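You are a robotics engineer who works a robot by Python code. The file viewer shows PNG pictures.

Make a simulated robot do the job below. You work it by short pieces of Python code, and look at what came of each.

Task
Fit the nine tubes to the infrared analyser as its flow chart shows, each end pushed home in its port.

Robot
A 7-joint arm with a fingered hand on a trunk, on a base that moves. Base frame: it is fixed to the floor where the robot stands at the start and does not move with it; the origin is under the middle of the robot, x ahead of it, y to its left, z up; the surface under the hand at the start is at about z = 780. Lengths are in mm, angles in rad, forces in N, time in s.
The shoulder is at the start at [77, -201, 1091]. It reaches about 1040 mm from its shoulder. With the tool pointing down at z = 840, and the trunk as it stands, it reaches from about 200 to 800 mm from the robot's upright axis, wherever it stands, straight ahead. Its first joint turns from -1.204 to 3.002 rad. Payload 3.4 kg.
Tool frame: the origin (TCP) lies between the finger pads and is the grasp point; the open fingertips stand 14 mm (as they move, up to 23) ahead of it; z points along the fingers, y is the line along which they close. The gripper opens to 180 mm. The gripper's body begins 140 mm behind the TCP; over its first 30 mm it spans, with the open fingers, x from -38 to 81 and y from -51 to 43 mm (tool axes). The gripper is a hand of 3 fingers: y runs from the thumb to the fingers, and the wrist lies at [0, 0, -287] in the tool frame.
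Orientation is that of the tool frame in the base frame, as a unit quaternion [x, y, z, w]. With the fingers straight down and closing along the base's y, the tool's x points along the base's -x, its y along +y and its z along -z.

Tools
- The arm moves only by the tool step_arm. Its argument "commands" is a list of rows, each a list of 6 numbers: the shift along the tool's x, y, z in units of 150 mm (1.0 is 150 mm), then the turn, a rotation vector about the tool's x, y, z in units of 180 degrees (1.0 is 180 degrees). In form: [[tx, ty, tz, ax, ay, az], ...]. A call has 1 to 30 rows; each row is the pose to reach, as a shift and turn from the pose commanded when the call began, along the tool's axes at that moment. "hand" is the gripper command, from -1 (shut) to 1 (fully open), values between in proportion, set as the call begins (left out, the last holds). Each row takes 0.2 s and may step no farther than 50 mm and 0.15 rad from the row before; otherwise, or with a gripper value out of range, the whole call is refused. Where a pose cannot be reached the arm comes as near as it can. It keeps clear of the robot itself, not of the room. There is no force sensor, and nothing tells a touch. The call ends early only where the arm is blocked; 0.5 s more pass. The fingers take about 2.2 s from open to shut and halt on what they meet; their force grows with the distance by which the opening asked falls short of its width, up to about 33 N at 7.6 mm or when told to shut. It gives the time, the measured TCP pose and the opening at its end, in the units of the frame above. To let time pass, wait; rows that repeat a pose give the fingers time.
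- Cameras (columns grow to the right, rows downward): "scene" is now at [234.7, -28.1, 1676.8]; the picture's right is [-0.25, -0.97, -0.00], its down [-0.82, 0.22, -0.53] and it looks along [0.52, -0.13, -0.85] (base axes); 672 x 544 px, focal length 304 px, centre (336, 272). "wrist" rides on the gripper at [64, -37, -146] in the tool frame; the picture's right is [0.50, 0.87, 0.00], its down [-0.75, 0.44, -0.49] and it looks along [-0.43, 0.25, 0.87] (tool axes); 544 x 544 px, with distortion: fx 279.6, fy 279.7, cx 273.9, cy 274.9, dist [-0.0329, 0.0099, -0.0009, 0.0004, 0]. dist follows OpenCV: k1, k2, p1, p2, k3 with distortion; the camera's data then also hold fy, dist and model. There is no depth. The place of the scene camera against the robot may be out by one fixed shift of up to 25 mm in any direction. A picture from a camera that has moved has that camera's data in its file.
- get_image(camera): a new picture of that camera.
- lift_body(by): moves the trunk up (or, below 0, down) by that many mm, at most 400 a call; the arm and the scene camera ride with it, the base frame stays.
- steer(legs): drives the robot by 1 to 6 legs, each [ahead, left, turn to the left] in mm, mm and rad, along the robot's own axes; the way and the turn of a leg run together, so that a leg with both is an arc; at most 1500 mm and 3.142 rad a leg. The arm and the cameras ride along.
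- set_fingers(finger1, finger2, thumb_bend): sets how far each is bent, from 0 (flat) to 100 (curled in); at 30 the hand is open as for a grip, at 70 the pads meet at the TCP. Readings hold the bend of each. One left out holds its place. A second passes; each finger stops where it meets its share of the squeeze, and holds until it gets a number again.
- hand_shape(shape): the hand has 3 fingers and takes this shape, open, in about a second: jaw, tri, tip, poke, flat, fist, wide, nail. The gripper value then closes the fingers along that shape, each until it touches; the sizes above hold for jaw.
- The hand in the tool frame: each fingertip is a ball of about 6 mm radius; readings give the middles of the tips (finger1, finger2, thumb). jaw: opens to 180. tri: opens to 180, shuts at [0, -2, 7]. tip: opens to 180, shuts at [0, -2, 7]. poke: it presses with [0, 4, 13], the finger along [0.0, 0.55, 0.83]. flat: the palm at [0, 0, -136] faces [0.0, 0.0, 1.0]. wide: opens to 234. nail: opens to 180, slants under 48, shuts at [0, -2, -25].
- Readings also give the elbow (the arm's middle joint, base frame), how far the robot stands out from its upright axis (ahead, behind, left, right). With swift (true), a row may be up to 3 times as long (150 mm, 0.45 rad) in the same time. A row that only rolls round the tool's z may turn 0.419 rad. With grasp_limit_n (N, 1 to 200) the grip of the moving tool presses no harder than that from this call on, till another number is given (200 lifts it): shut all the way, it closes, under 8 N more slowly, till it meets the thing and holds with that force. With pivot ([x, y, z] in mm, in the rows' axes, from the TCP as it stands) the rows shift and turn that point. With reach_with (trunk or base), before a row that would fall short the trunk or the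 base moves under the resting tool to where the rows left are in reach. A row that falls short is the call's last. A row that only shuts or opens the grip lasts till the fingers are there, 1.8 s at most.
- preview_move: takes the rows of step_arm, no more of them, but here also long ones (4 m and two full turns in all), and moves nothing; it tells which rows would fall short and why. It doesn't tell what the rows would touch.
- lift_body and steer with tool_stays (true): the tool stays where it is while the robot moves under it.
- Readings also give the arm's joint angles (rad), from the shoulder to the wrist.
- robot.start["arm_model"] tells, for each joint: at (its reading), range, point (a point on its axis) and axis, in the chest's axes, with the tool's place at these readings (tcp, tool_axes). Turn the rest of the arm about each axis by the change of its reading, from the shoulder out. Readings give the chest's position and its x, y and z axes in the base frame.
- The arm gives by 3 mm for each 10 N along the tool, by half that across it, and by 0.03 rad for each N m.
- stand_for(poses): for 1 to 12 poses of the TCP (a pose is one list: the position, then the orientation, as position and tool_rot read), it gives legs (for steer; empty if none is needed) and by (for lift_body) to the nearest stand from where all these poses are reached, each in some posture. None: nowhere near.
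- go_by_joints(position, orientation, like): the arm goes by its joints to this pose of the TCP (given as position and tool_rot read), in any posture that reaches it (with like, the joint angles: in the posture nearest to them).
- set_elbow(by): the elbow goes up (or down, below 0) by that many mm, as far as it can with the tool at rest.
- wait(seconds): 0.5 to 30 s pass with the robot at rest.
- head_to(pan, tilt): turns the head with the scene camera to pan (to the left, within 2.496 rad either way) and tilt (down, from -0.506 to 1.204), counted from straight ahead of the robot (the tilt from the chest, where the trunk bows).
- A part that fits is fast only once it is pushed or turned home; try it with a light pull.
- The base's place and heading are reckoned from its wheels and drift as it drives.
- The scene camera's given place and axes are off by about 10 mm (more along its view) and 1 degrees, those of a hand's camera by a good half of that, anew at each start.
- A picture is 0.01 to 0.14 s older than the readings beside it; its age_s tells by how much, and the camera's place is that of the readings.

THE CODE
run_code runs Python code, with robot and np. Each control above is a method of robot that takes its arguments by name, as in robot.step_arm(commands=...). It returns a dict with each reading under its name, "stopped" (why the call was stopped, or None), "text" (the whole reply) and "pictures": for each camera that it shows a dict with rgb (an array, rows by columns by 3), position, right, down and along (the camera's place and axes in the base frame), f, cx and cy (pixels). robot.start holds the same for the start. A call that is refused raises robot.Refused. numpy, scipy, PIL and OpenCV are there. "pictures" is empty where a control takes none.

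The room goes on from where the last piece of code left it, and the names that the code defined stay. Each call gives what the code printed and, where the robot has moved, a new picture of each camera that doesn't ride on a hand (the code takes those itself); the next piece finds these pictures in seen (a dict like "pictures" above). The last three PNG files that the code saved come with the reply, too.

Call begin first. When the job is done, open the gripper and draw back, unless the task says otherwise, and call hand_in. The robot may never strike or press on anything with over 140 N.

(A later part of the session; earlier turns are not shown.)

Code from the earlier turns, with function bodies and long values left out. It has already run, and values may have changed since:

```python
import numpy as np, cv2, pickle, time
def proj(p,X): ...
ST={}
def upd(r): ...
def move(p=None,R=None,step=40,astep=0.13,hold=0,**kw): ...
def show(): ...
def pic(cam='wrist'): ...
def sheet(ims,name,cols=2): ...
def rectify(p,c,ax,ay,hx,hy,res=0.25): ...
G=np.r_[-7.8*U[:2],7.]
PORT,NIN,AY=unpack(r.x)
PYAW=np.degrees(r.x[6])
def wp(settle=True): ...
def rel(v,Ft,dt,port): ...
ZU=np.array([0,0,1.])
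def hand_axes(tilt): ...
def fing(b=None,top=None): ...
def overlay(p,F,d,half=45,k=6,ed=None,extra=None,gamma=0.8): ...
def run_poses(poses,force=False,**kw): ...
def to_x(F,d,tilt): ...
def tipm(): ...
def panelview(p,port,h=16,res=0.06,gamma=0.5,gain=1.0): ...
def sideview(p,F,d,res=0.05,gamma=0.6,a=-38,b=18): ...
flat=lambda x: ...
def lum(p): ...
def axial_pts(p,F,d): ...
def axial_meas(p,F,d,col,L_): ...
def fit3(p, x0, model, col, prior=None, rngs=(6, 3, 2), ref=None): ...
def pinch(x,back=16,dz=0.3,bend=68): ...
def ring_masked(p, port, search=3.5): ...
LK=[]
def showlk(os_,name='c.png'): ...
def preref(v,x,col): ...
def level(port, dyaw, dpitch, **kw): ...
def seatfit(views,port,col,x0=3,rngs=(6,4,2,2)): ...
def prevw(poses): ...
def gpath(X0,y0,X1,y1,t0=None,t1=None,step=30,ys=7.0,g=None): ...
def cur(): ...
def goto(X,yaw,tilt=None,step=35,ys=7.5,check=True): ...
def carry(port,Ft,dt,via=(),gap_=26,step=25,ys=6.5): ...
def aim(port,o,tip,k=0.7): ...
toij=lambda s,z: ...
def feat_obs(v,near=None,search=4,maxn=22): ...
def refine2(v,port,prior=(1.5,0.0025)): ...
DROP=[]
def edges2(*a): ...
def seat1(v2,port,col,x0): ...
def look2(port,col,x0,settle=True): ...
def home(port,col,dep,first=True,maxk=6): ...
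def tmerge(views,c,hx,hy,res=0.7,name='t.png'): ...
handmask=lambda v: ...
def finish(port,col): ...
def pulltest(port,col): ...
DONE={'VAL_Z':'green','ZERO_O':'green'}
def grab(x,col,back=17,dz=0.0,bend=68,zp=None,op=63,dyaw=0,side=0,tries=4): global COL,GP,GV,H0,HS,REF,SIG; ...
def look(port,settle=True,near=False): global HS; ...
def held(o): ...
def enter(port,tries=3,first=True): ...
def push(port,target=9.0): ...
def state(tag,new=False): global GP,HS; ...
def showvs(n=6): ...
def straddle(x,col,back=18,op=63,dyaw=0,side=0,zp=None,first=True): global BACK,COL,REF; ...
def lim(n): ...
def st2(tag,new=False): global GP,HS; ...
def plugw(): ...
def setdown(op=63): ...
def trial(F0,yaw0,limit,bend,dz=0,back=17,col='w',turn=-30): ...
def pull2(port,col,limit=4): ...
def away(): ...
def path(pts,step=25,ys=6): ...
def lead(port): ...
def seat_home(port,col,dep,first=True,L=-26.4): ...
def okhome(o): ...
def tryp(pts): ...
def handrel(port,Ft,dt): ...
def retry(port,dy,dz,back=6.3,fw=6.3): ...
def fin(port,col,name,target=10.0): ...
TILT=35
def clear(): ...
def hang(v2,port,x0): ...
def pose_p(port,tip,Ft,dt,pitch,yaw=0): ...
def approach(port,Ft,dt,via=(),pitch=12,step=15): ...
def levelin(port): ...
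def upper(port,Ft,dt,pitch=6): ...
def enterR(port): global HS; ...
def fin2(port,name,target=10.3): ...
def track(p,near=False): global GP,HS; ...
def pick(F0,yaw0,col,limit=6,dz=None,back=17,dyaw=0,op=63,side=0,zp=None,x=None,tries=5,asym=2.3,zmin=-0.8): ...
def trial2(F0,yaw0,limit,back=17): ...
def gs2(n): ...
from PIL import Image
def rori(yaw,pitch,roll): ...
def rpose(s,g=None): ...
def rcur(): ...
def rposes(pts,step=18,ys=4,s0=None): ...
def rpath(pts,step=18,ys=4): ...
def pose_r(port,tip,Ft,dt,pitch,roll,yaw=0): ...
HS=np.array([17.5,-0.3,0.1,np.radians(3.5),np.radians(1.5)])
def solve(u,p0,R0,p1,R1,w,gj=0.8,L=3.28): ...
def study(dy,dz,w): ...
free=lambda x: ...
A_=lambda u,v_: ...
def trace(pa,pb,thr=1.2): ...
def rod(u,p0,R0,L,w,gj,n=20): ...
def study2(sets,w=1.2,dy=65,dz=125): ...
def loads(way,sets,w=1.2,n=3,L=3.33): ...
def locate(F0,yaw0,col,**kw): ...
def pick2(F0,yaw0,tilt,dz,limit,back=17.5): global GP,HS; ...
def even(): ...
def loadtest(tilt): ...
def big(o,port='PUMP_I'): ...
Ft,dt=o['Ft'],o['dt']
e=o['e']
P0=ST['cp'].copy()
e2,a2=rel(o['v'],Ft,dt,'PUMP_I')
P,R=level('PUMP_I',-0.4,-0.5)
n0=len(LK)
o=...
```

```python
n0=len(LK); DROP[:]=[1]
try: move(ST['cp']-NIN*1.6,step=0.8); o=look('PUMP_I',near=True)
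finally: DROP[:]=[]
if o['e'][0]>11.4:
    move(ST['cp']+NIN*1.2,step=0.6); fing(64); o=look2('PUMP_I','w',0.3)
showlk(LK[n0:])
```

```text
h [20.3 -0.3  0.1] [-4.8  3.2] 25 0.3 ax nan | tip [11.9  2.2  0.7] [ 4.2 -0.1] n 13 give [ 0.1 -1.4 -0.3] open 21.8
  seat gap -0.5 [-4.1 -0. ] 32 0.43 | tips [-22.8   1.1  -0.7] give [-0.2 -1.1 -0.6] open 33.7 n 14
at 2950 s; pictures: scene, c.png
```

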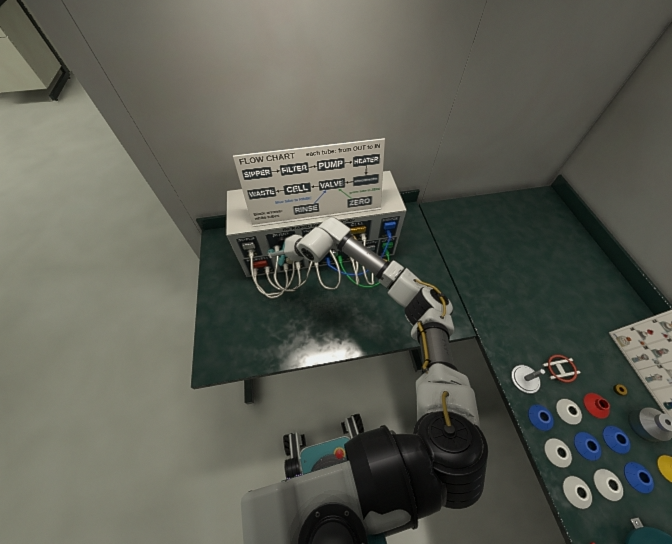

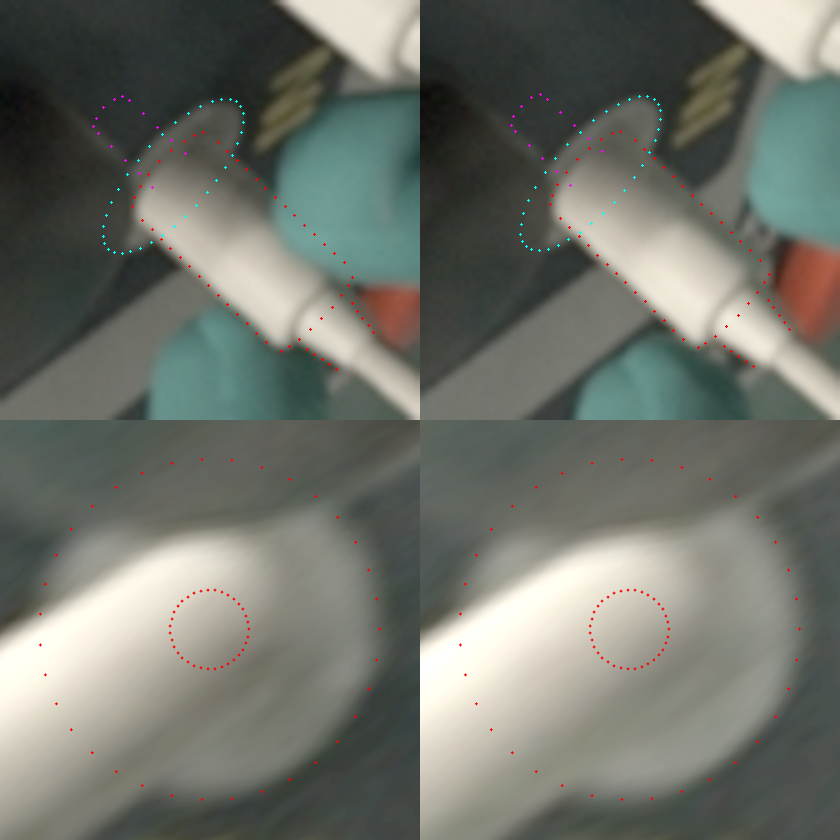

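```python
n0=len(LK); Xp=PORT['PUMP_I']; s=rcur(); s1=s.copy(); s1[:3]=s[:3]-NIN*16+ZU*1
ok=rpath([s1,np.r_[Xp-NIN*44+ZU*8,PYAW,0,0]],step=5,ys=4); print(ok)
o=look2('PUMP_I','w',0.5); print(okhome(o)); showlk(LK[n0:])
Image.fromarray(o['v']['rgb']).resize((1088,1088),Image.LANCZOS).save('w.png')
```

```text
True
  seat gap -1.1 [-0.3 -0.3] 41 0.24 | tips [-44.9  -0.2   5.4] give [-0.1 -0.4 -1. ] open 33.7 n 21
True
at 2954 s; pictures: scene, c.png, w.png
```

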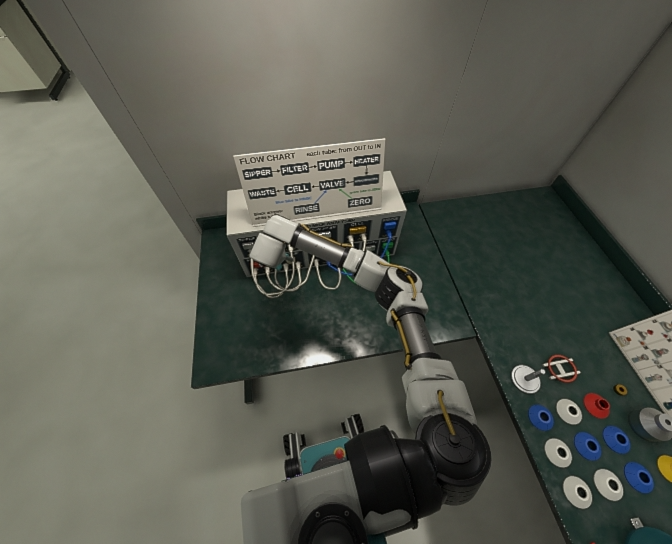

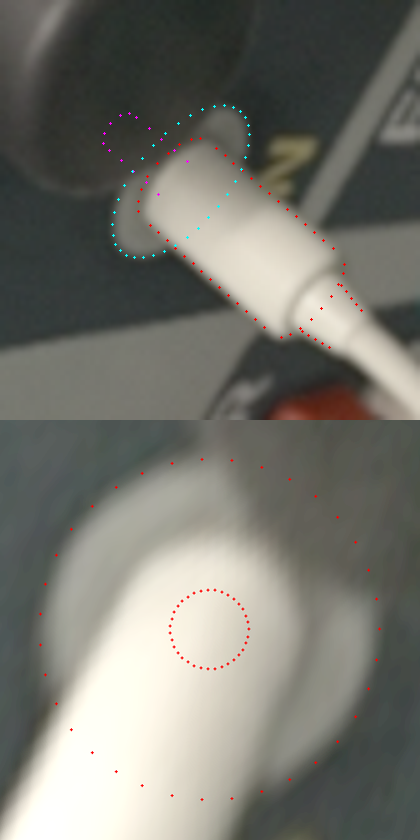

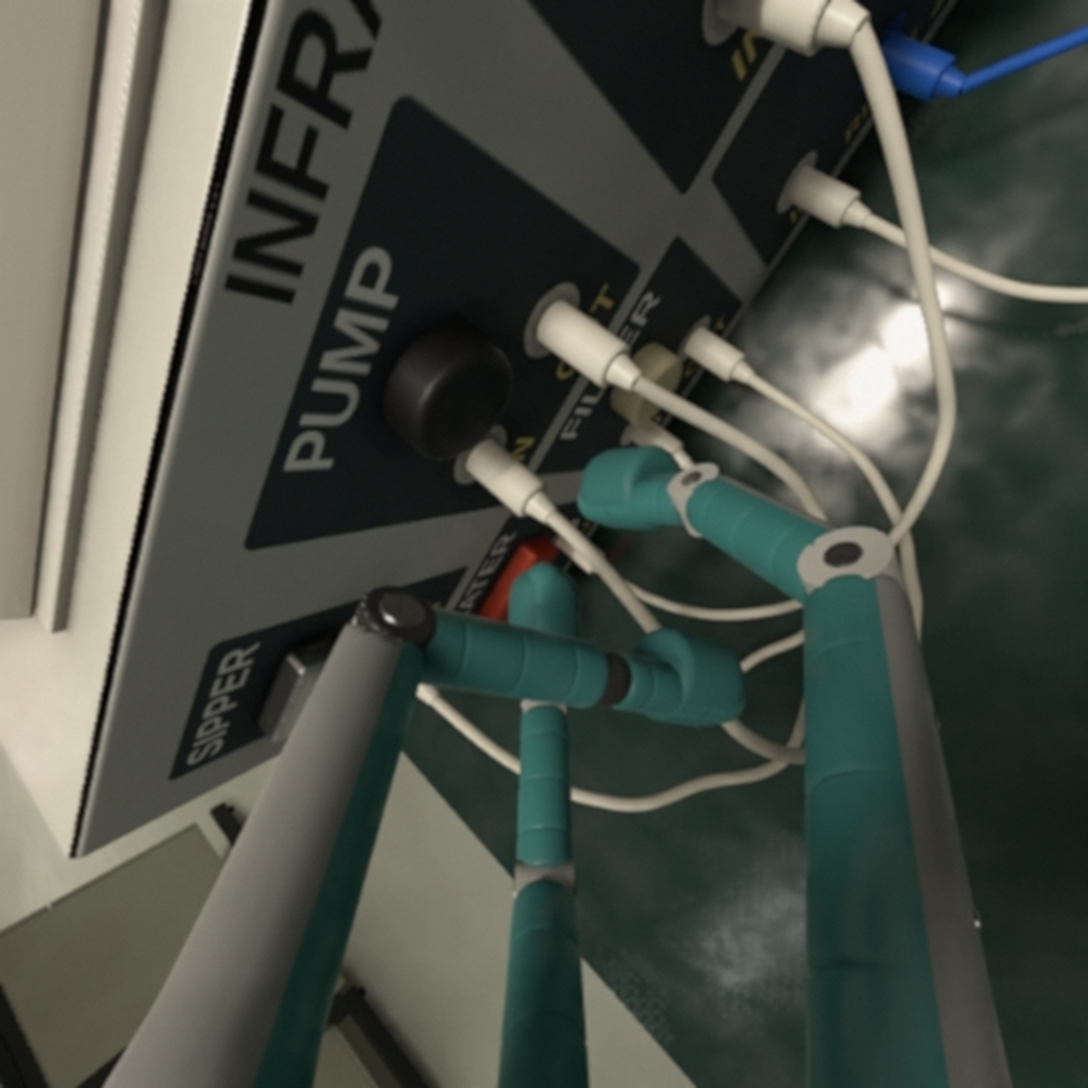

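```python
DONE['PUMP_I']='W3'; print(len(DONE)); print(gs2('seat1'))
COLS={k_:'w' for k_ in PORT}; COLS.update(RINSE_O='b',VAL_R='b',ZERO_O='g',VAL_Z='g')
move(ST['cp']+ZU*26-NIN*6,step=10); fing(63)
CH={}; VW=[]
for p_ in ['SIP_O','PUMP_I','PUMP_O','HOM_I','HOM_O','CELL_I','CELL_O','RINSE_O']:
    ok=path([list(PORT[p_]-NIN*50+ZU*34)+[PYAW,35]],step=25,ys=5)
    if not ok: print('no',p_); continue
    print(p_,end=''); CH[p_]=look2(p_,COLS[p_],0.5); VW.append(CH[p_]['v'])
sheet([overlay(o['v'],o['v']['tp']+o['v']['tR']@o['Ft'],o['v']['tR']@o['dt'],half=36,k=6,gamma=0.6) for o in CH.values()],'c.png',4)
```

```text
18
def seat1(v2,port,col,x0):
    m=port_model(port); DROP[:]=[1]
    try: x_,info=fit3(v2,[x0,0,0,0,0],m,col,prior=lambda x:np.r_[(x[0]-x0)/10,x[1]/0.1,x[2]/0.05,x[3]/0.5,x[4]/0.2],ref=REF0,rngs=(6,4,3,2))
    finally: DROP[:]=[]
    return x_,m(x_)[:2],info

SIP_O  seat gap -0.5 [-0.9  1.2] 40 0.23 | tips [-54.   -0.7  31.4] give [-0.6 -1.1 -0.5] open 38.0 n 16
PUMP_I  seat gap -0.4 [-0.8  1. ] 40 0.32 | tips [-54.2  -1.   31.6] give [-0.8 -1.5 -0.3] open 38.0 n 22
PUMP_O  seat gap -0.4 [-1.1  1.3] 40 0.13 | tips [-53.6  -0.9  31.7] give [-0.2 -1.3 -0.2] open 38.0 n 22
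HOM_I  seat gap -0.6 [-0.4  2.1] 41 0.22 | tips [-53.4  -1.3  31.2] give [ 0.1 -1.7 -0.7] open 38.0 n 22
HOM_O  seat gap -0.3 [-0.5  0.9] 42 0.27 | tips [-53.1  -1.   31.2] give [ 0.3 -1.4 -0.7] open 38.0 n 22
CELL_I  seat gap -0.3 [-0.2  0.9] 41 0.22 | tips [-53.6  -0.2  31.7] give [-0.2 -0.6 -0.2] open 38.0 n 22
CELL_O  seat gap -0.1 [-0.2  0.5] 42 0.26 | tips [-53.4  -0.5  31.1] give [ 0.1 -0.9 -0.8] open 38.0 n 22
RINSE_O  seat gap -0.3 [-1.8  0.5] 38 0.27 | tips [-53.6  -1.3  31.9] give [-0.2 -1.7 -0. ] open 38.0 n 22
at 2970 s; pictures: scene, c.png
```

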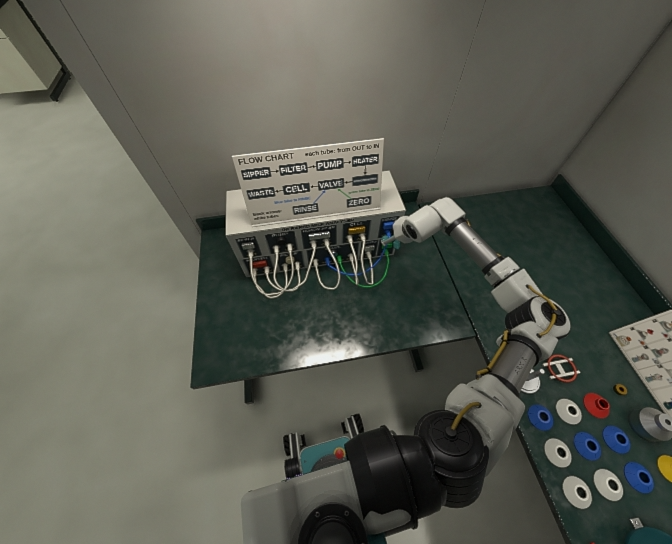

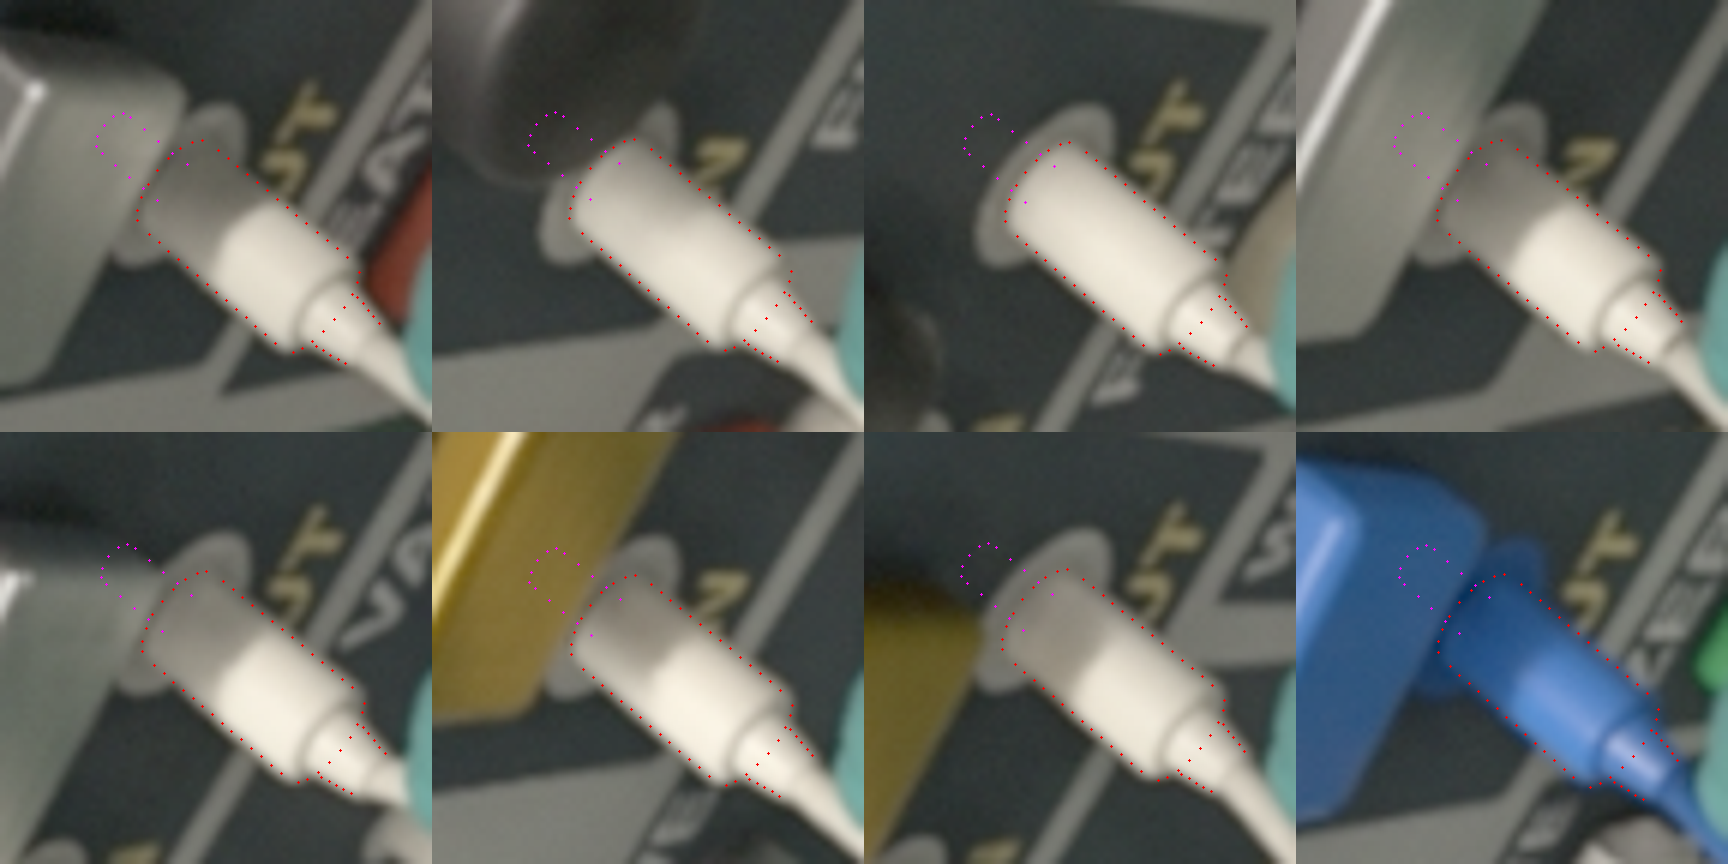

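```python
move(ST['cp']-NIN*60+ZU*10,step=25)
VL=[]
for y_ in (-400,-330,-255,-180,-105,-30,45,120):
    X=PORT['FILT_O']+AY*(-54-y_)*np.sign(-AY[1])-NIN*165; X[2]=945
    ok=path([list(X)+[18,32]],step=25,ys=5)
    if not ok: print('no',y_); continue
    VL.append(wp()); print(X.round(),np.round(ST['r']['joint angles'],2))
LOW=['HEAT_I','HEAT_O','FILT_I','FILT_O','VAL_I','VAL_R','VAL_Z','VAL_O','WASTE_I','ZERO_O']; ims=[]
for p_ in LOW:
    res=[]
    for v_ in VL+VW:
        uv=proj(v_,PORT[p_]-NIN*15)
        if not(25<uv[0]<519 and 25<uv[1]<400) or np.linalg.norm(v_['position']-PORT[p_])>380: continue
        try:
            v2,n=refine2(v_,p_); x_,(Fw,dw),info=seat1(v2,p_,COLS[p_],1.0)
        except Exception as e: continue
        if info['n']>=24 and info['med']<0.35: res.append((info['n']-30*info['med'],x_[0],v2,Fw,dw))
    res.sort(key=lambda r_:-r_[0]); print(p_,[round(float(r_[1]),1) for r_ in res])
    if res: ims.append(overlay(*res[0][2:],half=24,k=8,gamma=0.6))
sheet(ims,'c.png',5)
```

```text
[ 587. -386.  945.] [ 0.88  1.35 -1.02  1.71 -1.75  0.9   0.02]
[ 592. -317.  945.] [ 0.96  1.25 -1.06  1.8  -1.91  0.98  0.23]
[ 597. -242.  945.] [ 0.99  1.1  -1.06  1.86 -2.05  1.09  0.42]
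[ 603. -167.  945.] [ 1.05  0.94 -1.11  1.88 -2.15  1.2   0.57]
[609. -92. 945.] [ 1.08  0.76 -1.13  1.85 -2.25  1.3   0.69]
[614. -17. 945.] [ 1.11  0.58 -1.17  1.78 -2.33  1.37  0.78]
[620.  57. 945.] [ 1.13  0.39 -1.19  1.67 -2.39  1.41  0.83]
[625. 132. 945.] [ 1.16  0.21 -1.21  1.53 -2.44  1.43  0.86]
HEAT_I [-0.8, -0.5]
HEAT_O [-0.7, -0.7, -0.5, -1.2, -0.6]
FILT_I [-0.5, -0.3, -0.5, -0.8, -0.5]
FILT_O [-0.4, -1.0, -0.0, -0.6, -1.4, -0.8, -0.7]
VAL_I [-0.4, -0.4, -0.1, -0.2, -0.9, -0.9]
VAL_R [0.3, -0.7, -0.5, -0.6]
VAL_Z [-0.4, -0.7, -1.4, -0.5, -0.6, -0.5]
VAL_O [-0.4, -0.3, -0.4, -0.4, -0.1]
WASTE_I [-0.8, -0.1, 0.0, -0.5, -0.8, -0.9, -0.2]
ZERO_O [-1.8, -1.0, -0.4, -0.3]
at 2987 s; pictures: scene, c.png
```

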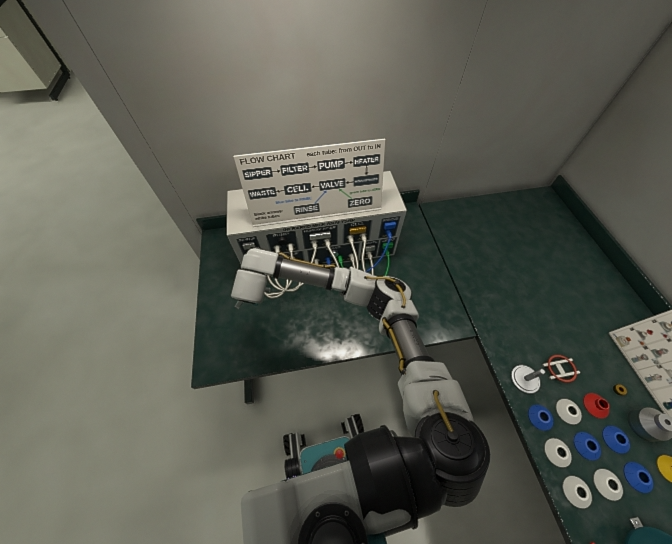

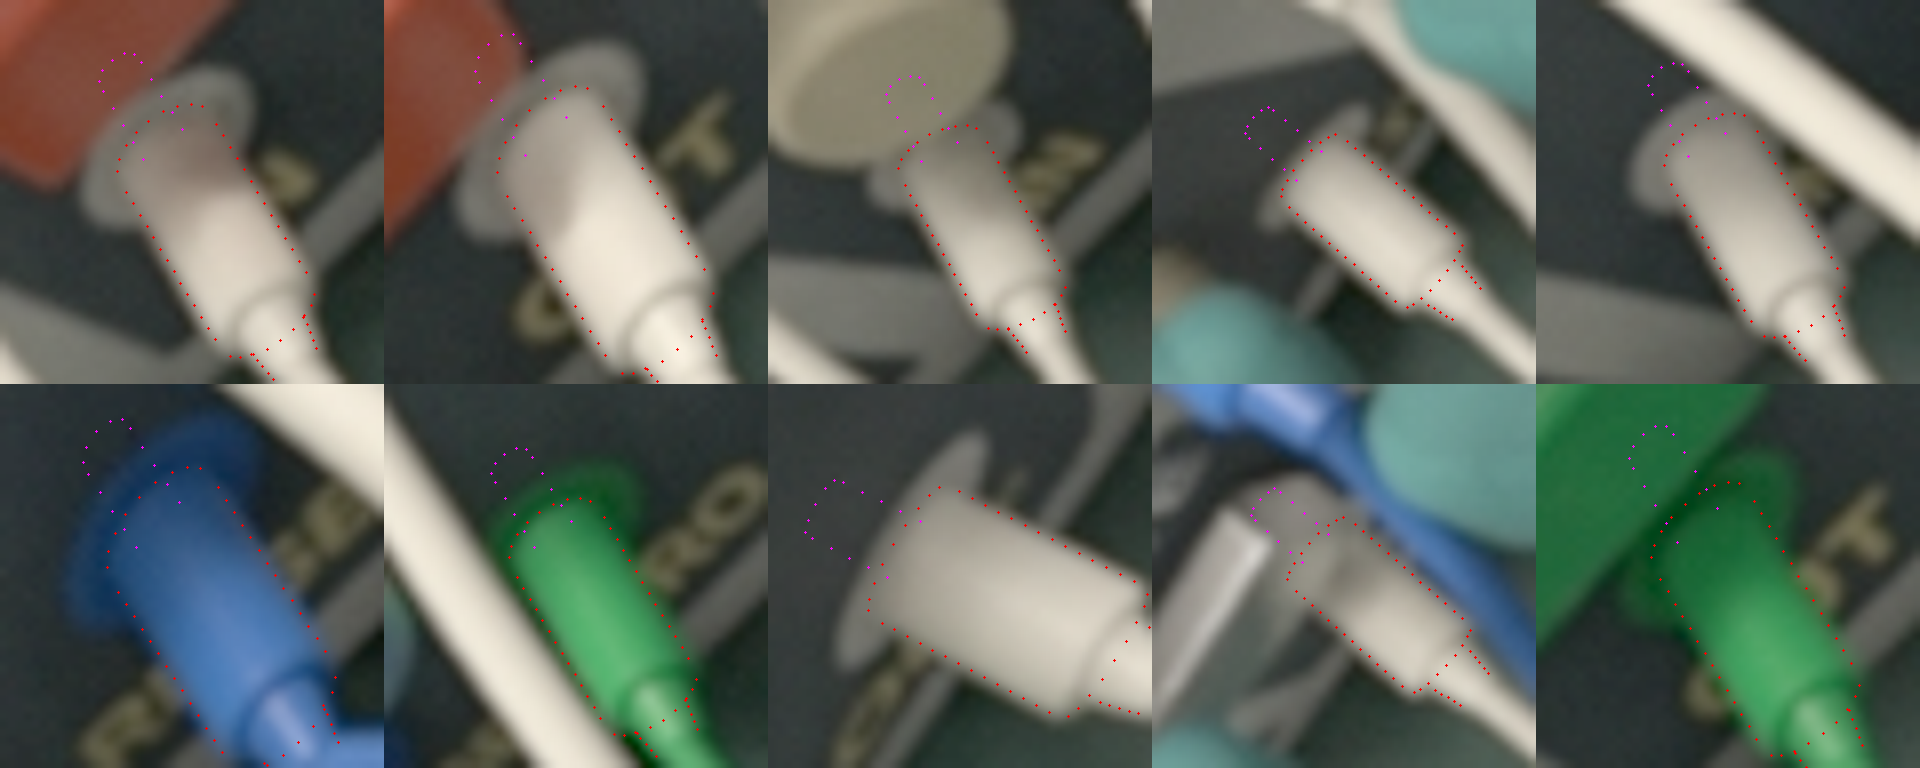

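```python
ok=path([[540,60,1000,10,35],[480,-150,1010,0,45]],step=30,ys=6); print(ok)
vf=wp()
lim(200); upd(robot.hand_shape(shape='jaw')); upd(robot.step_arm(commands=[[0.]*6]*3,hand=1)); show()
im=Image.fromarray(rectify(vf,PORT['HOM_I']*[1,1,0]+[0,0,900]-NIN*20+AY*25*np.sign(-AY[1]),AY*np.sign(-AY[1]),-ZU,340,150,0.4)); im.save('p.png')
sheet([Image.fromarray(p_['rgb']).resize((960,960),Image.LANCZOS) for p_ in (VL[1],VL[5])],'w.png',2)
print(DONE)
```

```text
True
p [ 479.9 -148.3 1019.8] z [ 0.71   0.    -0.704] w 179.9 bend [30.0, 30.0, 30.0] tips [[83.1, 48.2, 7.1], [-83.0, 47.6, 7.5], [0.6, -96.3, 6.7]] q [1.04, 0.963, -1.121, 2.487, -2.546, 1.639, 1.307] elbow [242.6, -498.1, 1195.6] t 2993.1
{'VAL_Z': 'green', 'ZERO_O': 'green', 'VAL_I': 'W1', 'VAL_R': 'blue', 'WASTE_I': 'W2', 'VAL_O': 'W7', 'RINSE_O': 'blue', 'CELL_O': 'W2', 'CELL_I': 'W7', 'FILT_I': 'W4', 'HEAT_I': 'W6', 'HEAT_O': 'W5', 'FILT_O': 'W3', 'HOM_I': 'W5', 'HOM_O': 'W1', 'PUMP_O': 'W6', 'SIP_O': 'W4', 'PUMP_I': 'W3'}
at 2993 s; pictures: scene, p.png, w.png
```

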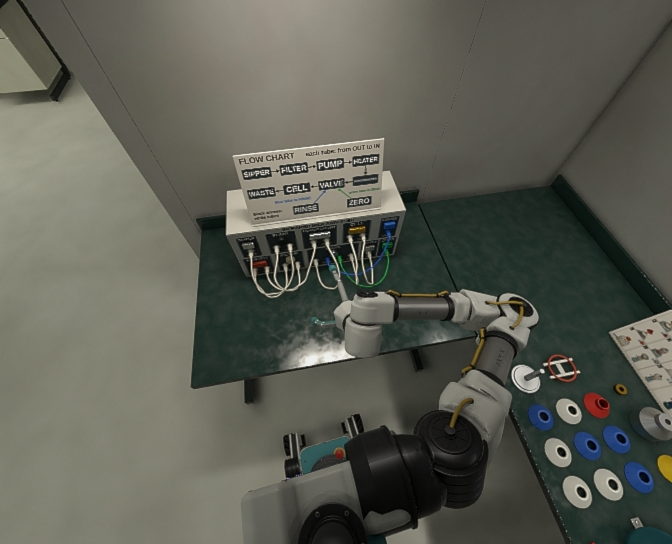

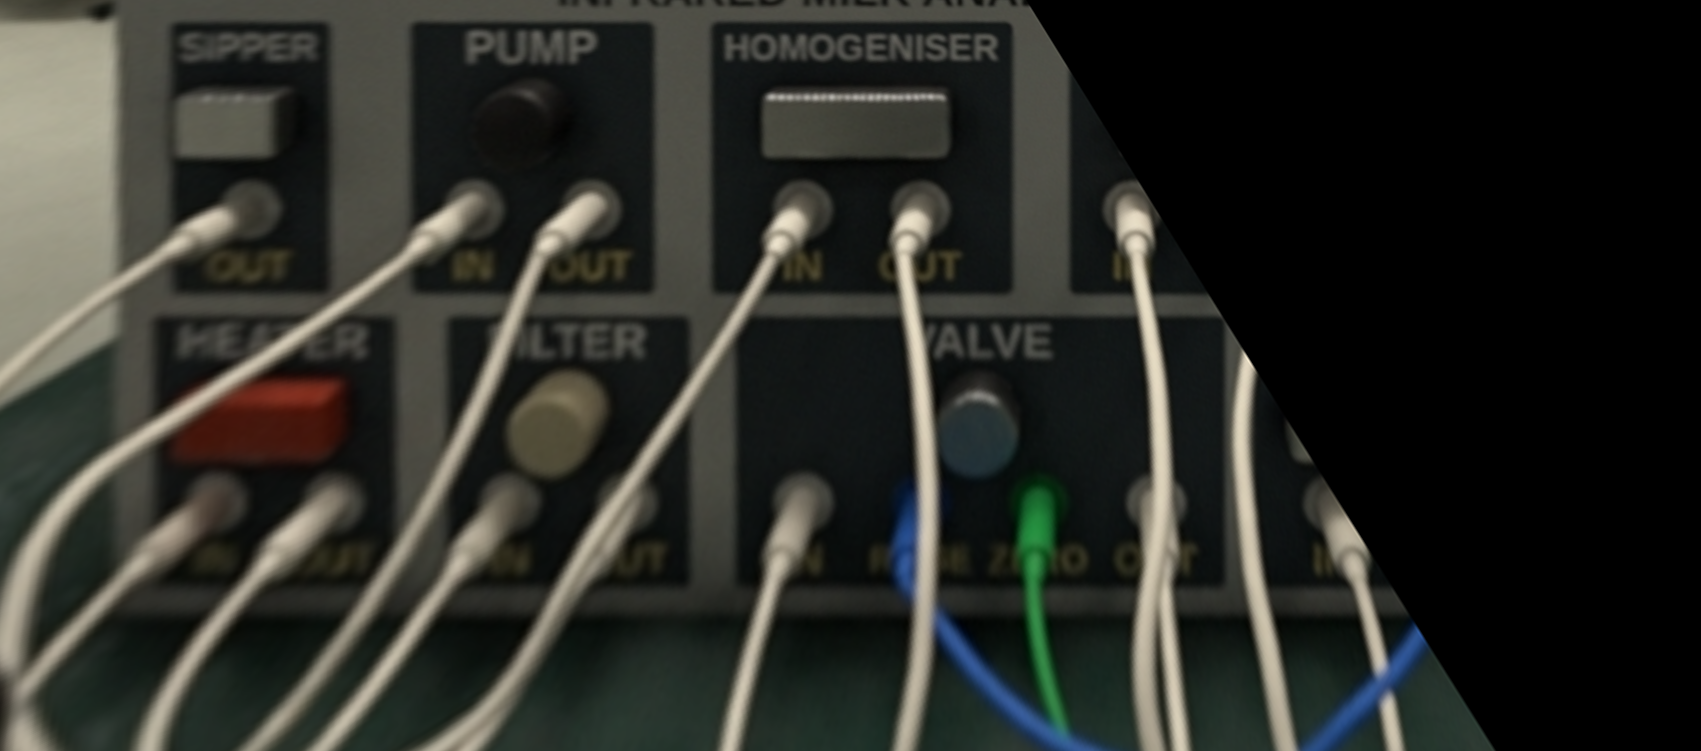

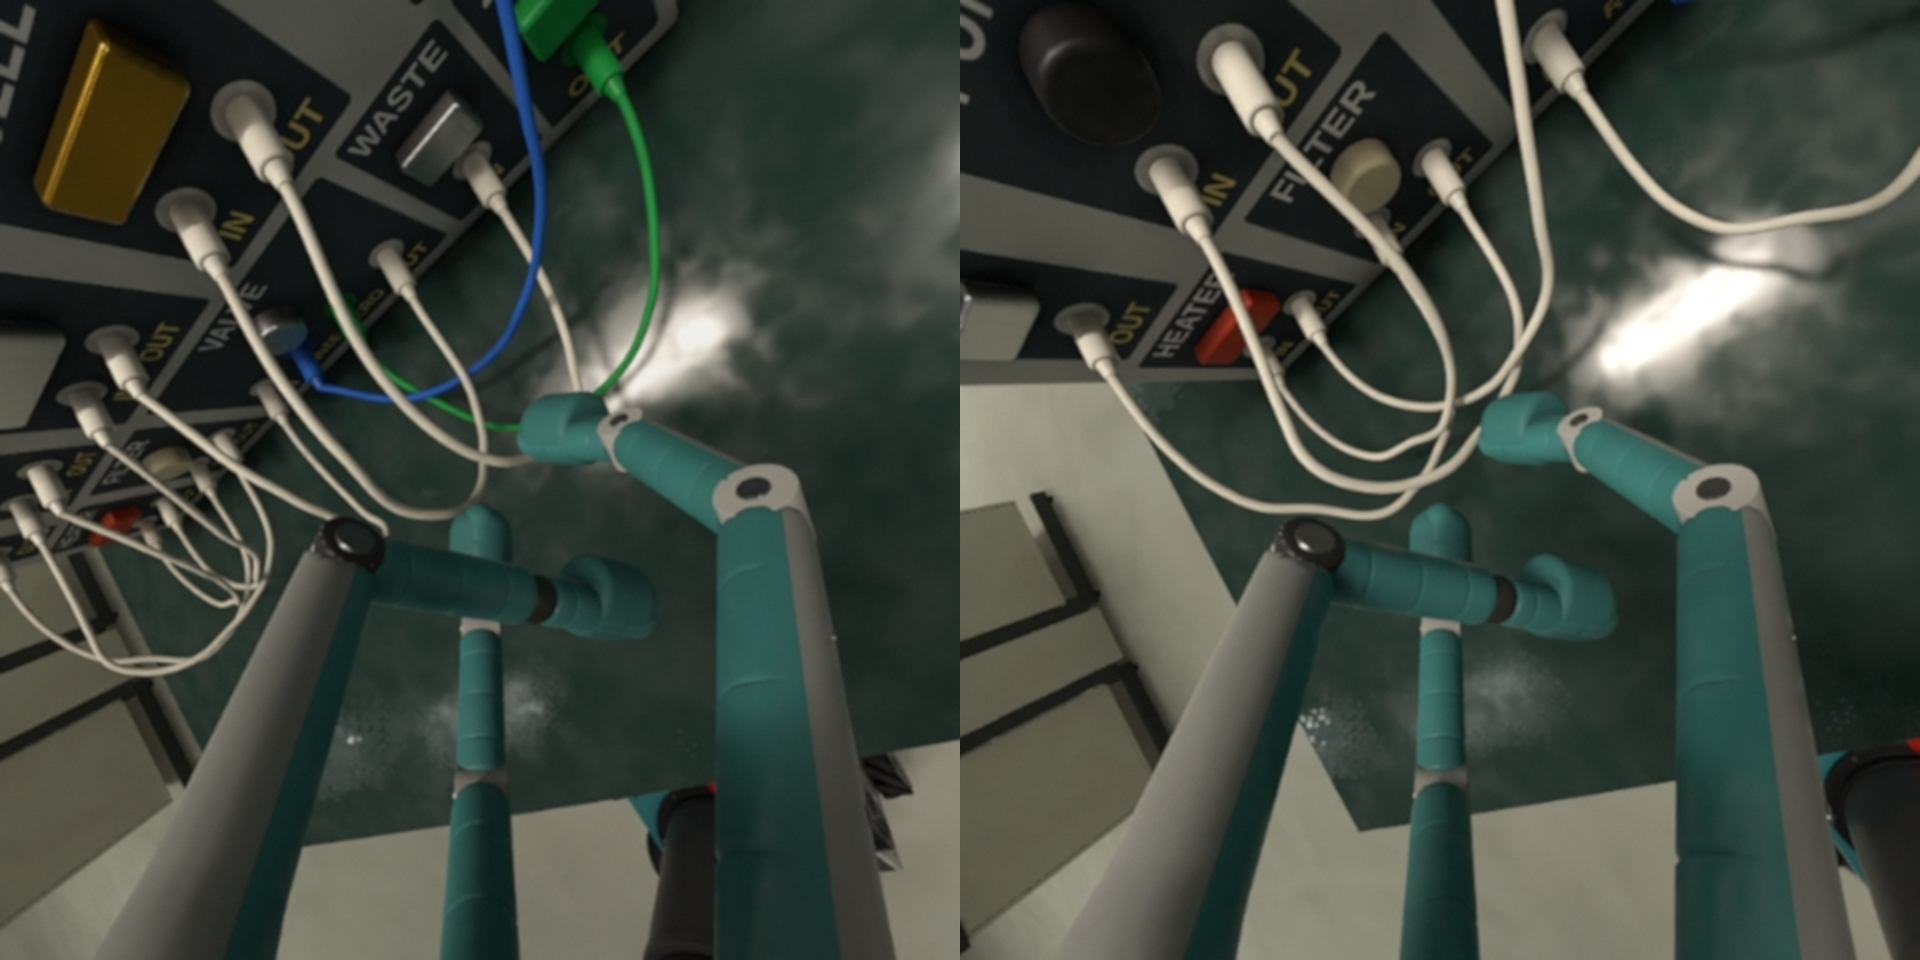

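```python
a=pic('scene')['rgb'].astype(int); upd(robot.wait(seconds=8)); p_=pic('scene'); b=p_['rgb'].astype(int)
dd=cv2.GaussianBlur(abs(a-b).mean(2).astype(np.float32),(0,0),1.0)[225:305,225:410]; print(dd.max().round(1))
Image.fromarray(p_['rgb']).crop((215,130,415,310)).resize((1400,1260),Image.LANCZOS).save('s.png')
```

```text
10.1
at 3001 s; pictures: scene, s.png
```

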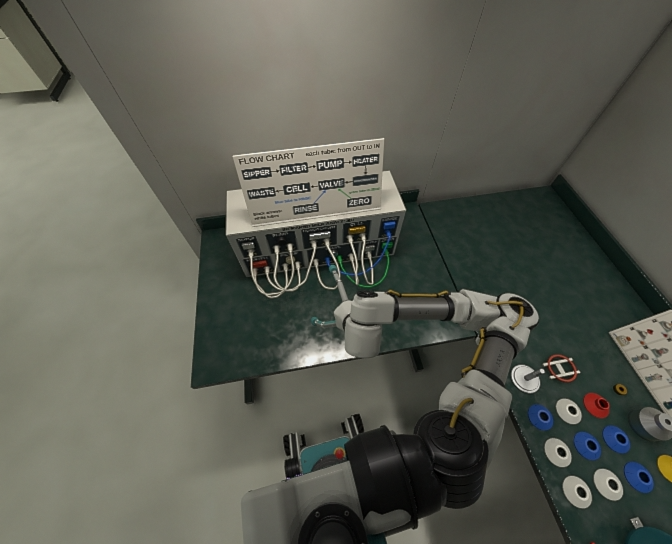

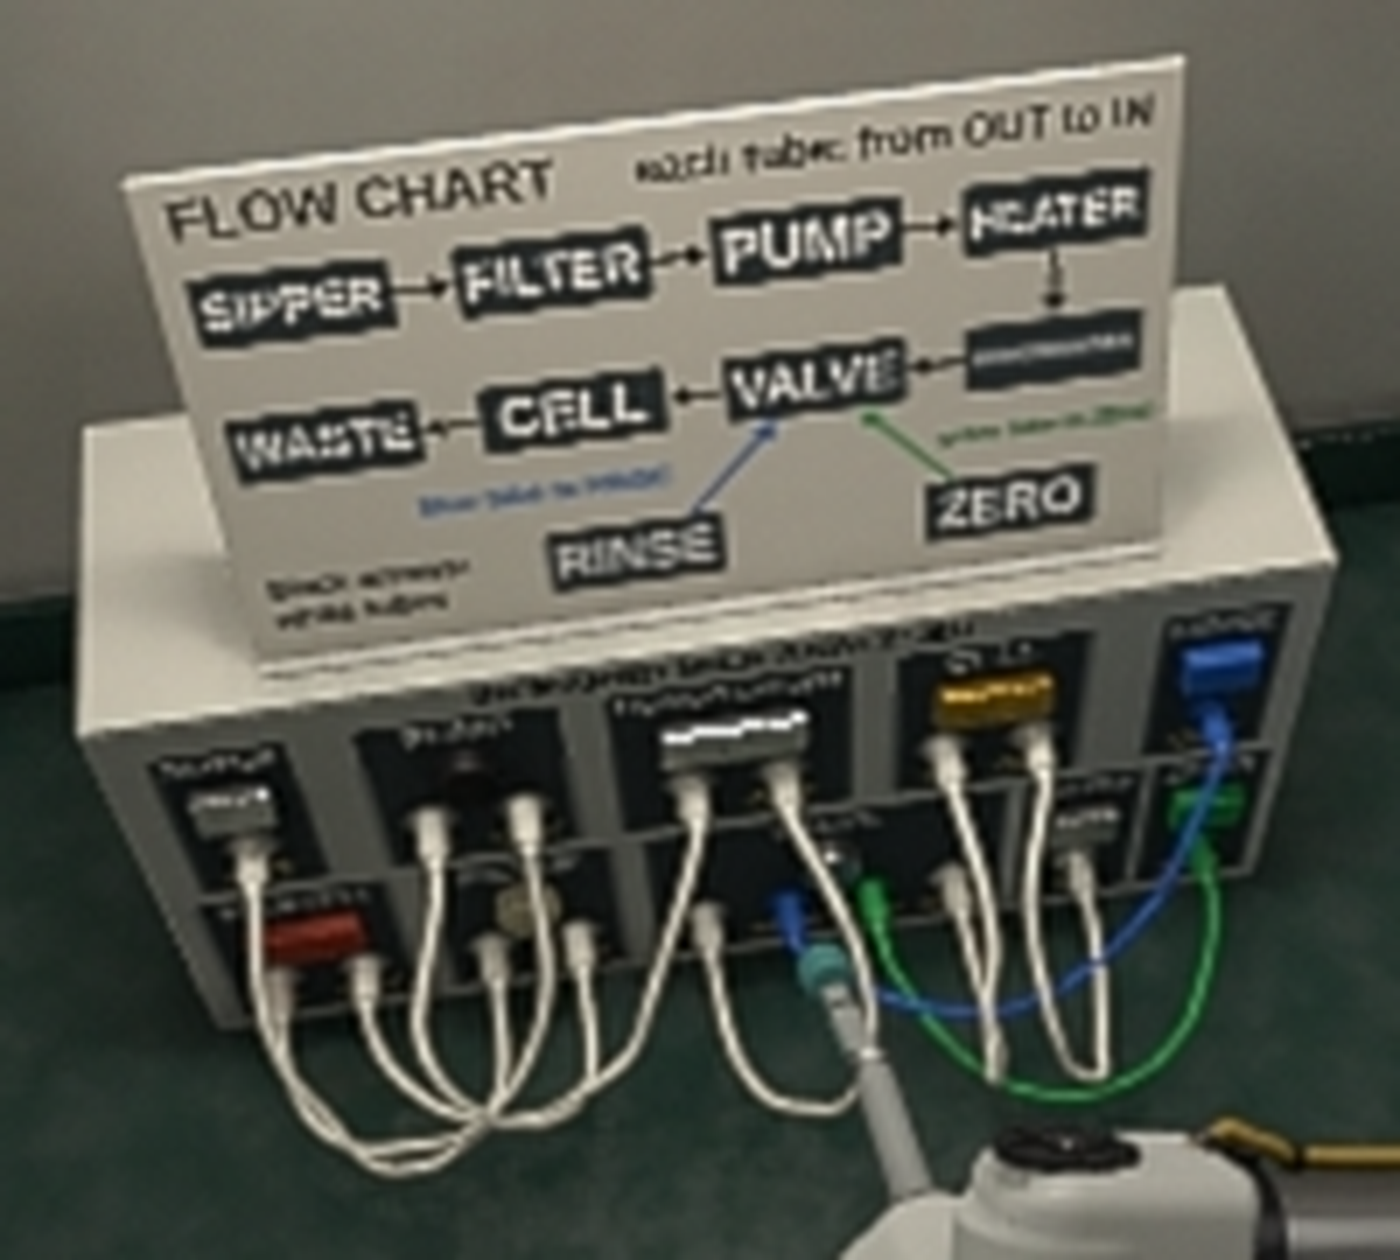

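Request:
hand_in()

```text
Handed in.
```

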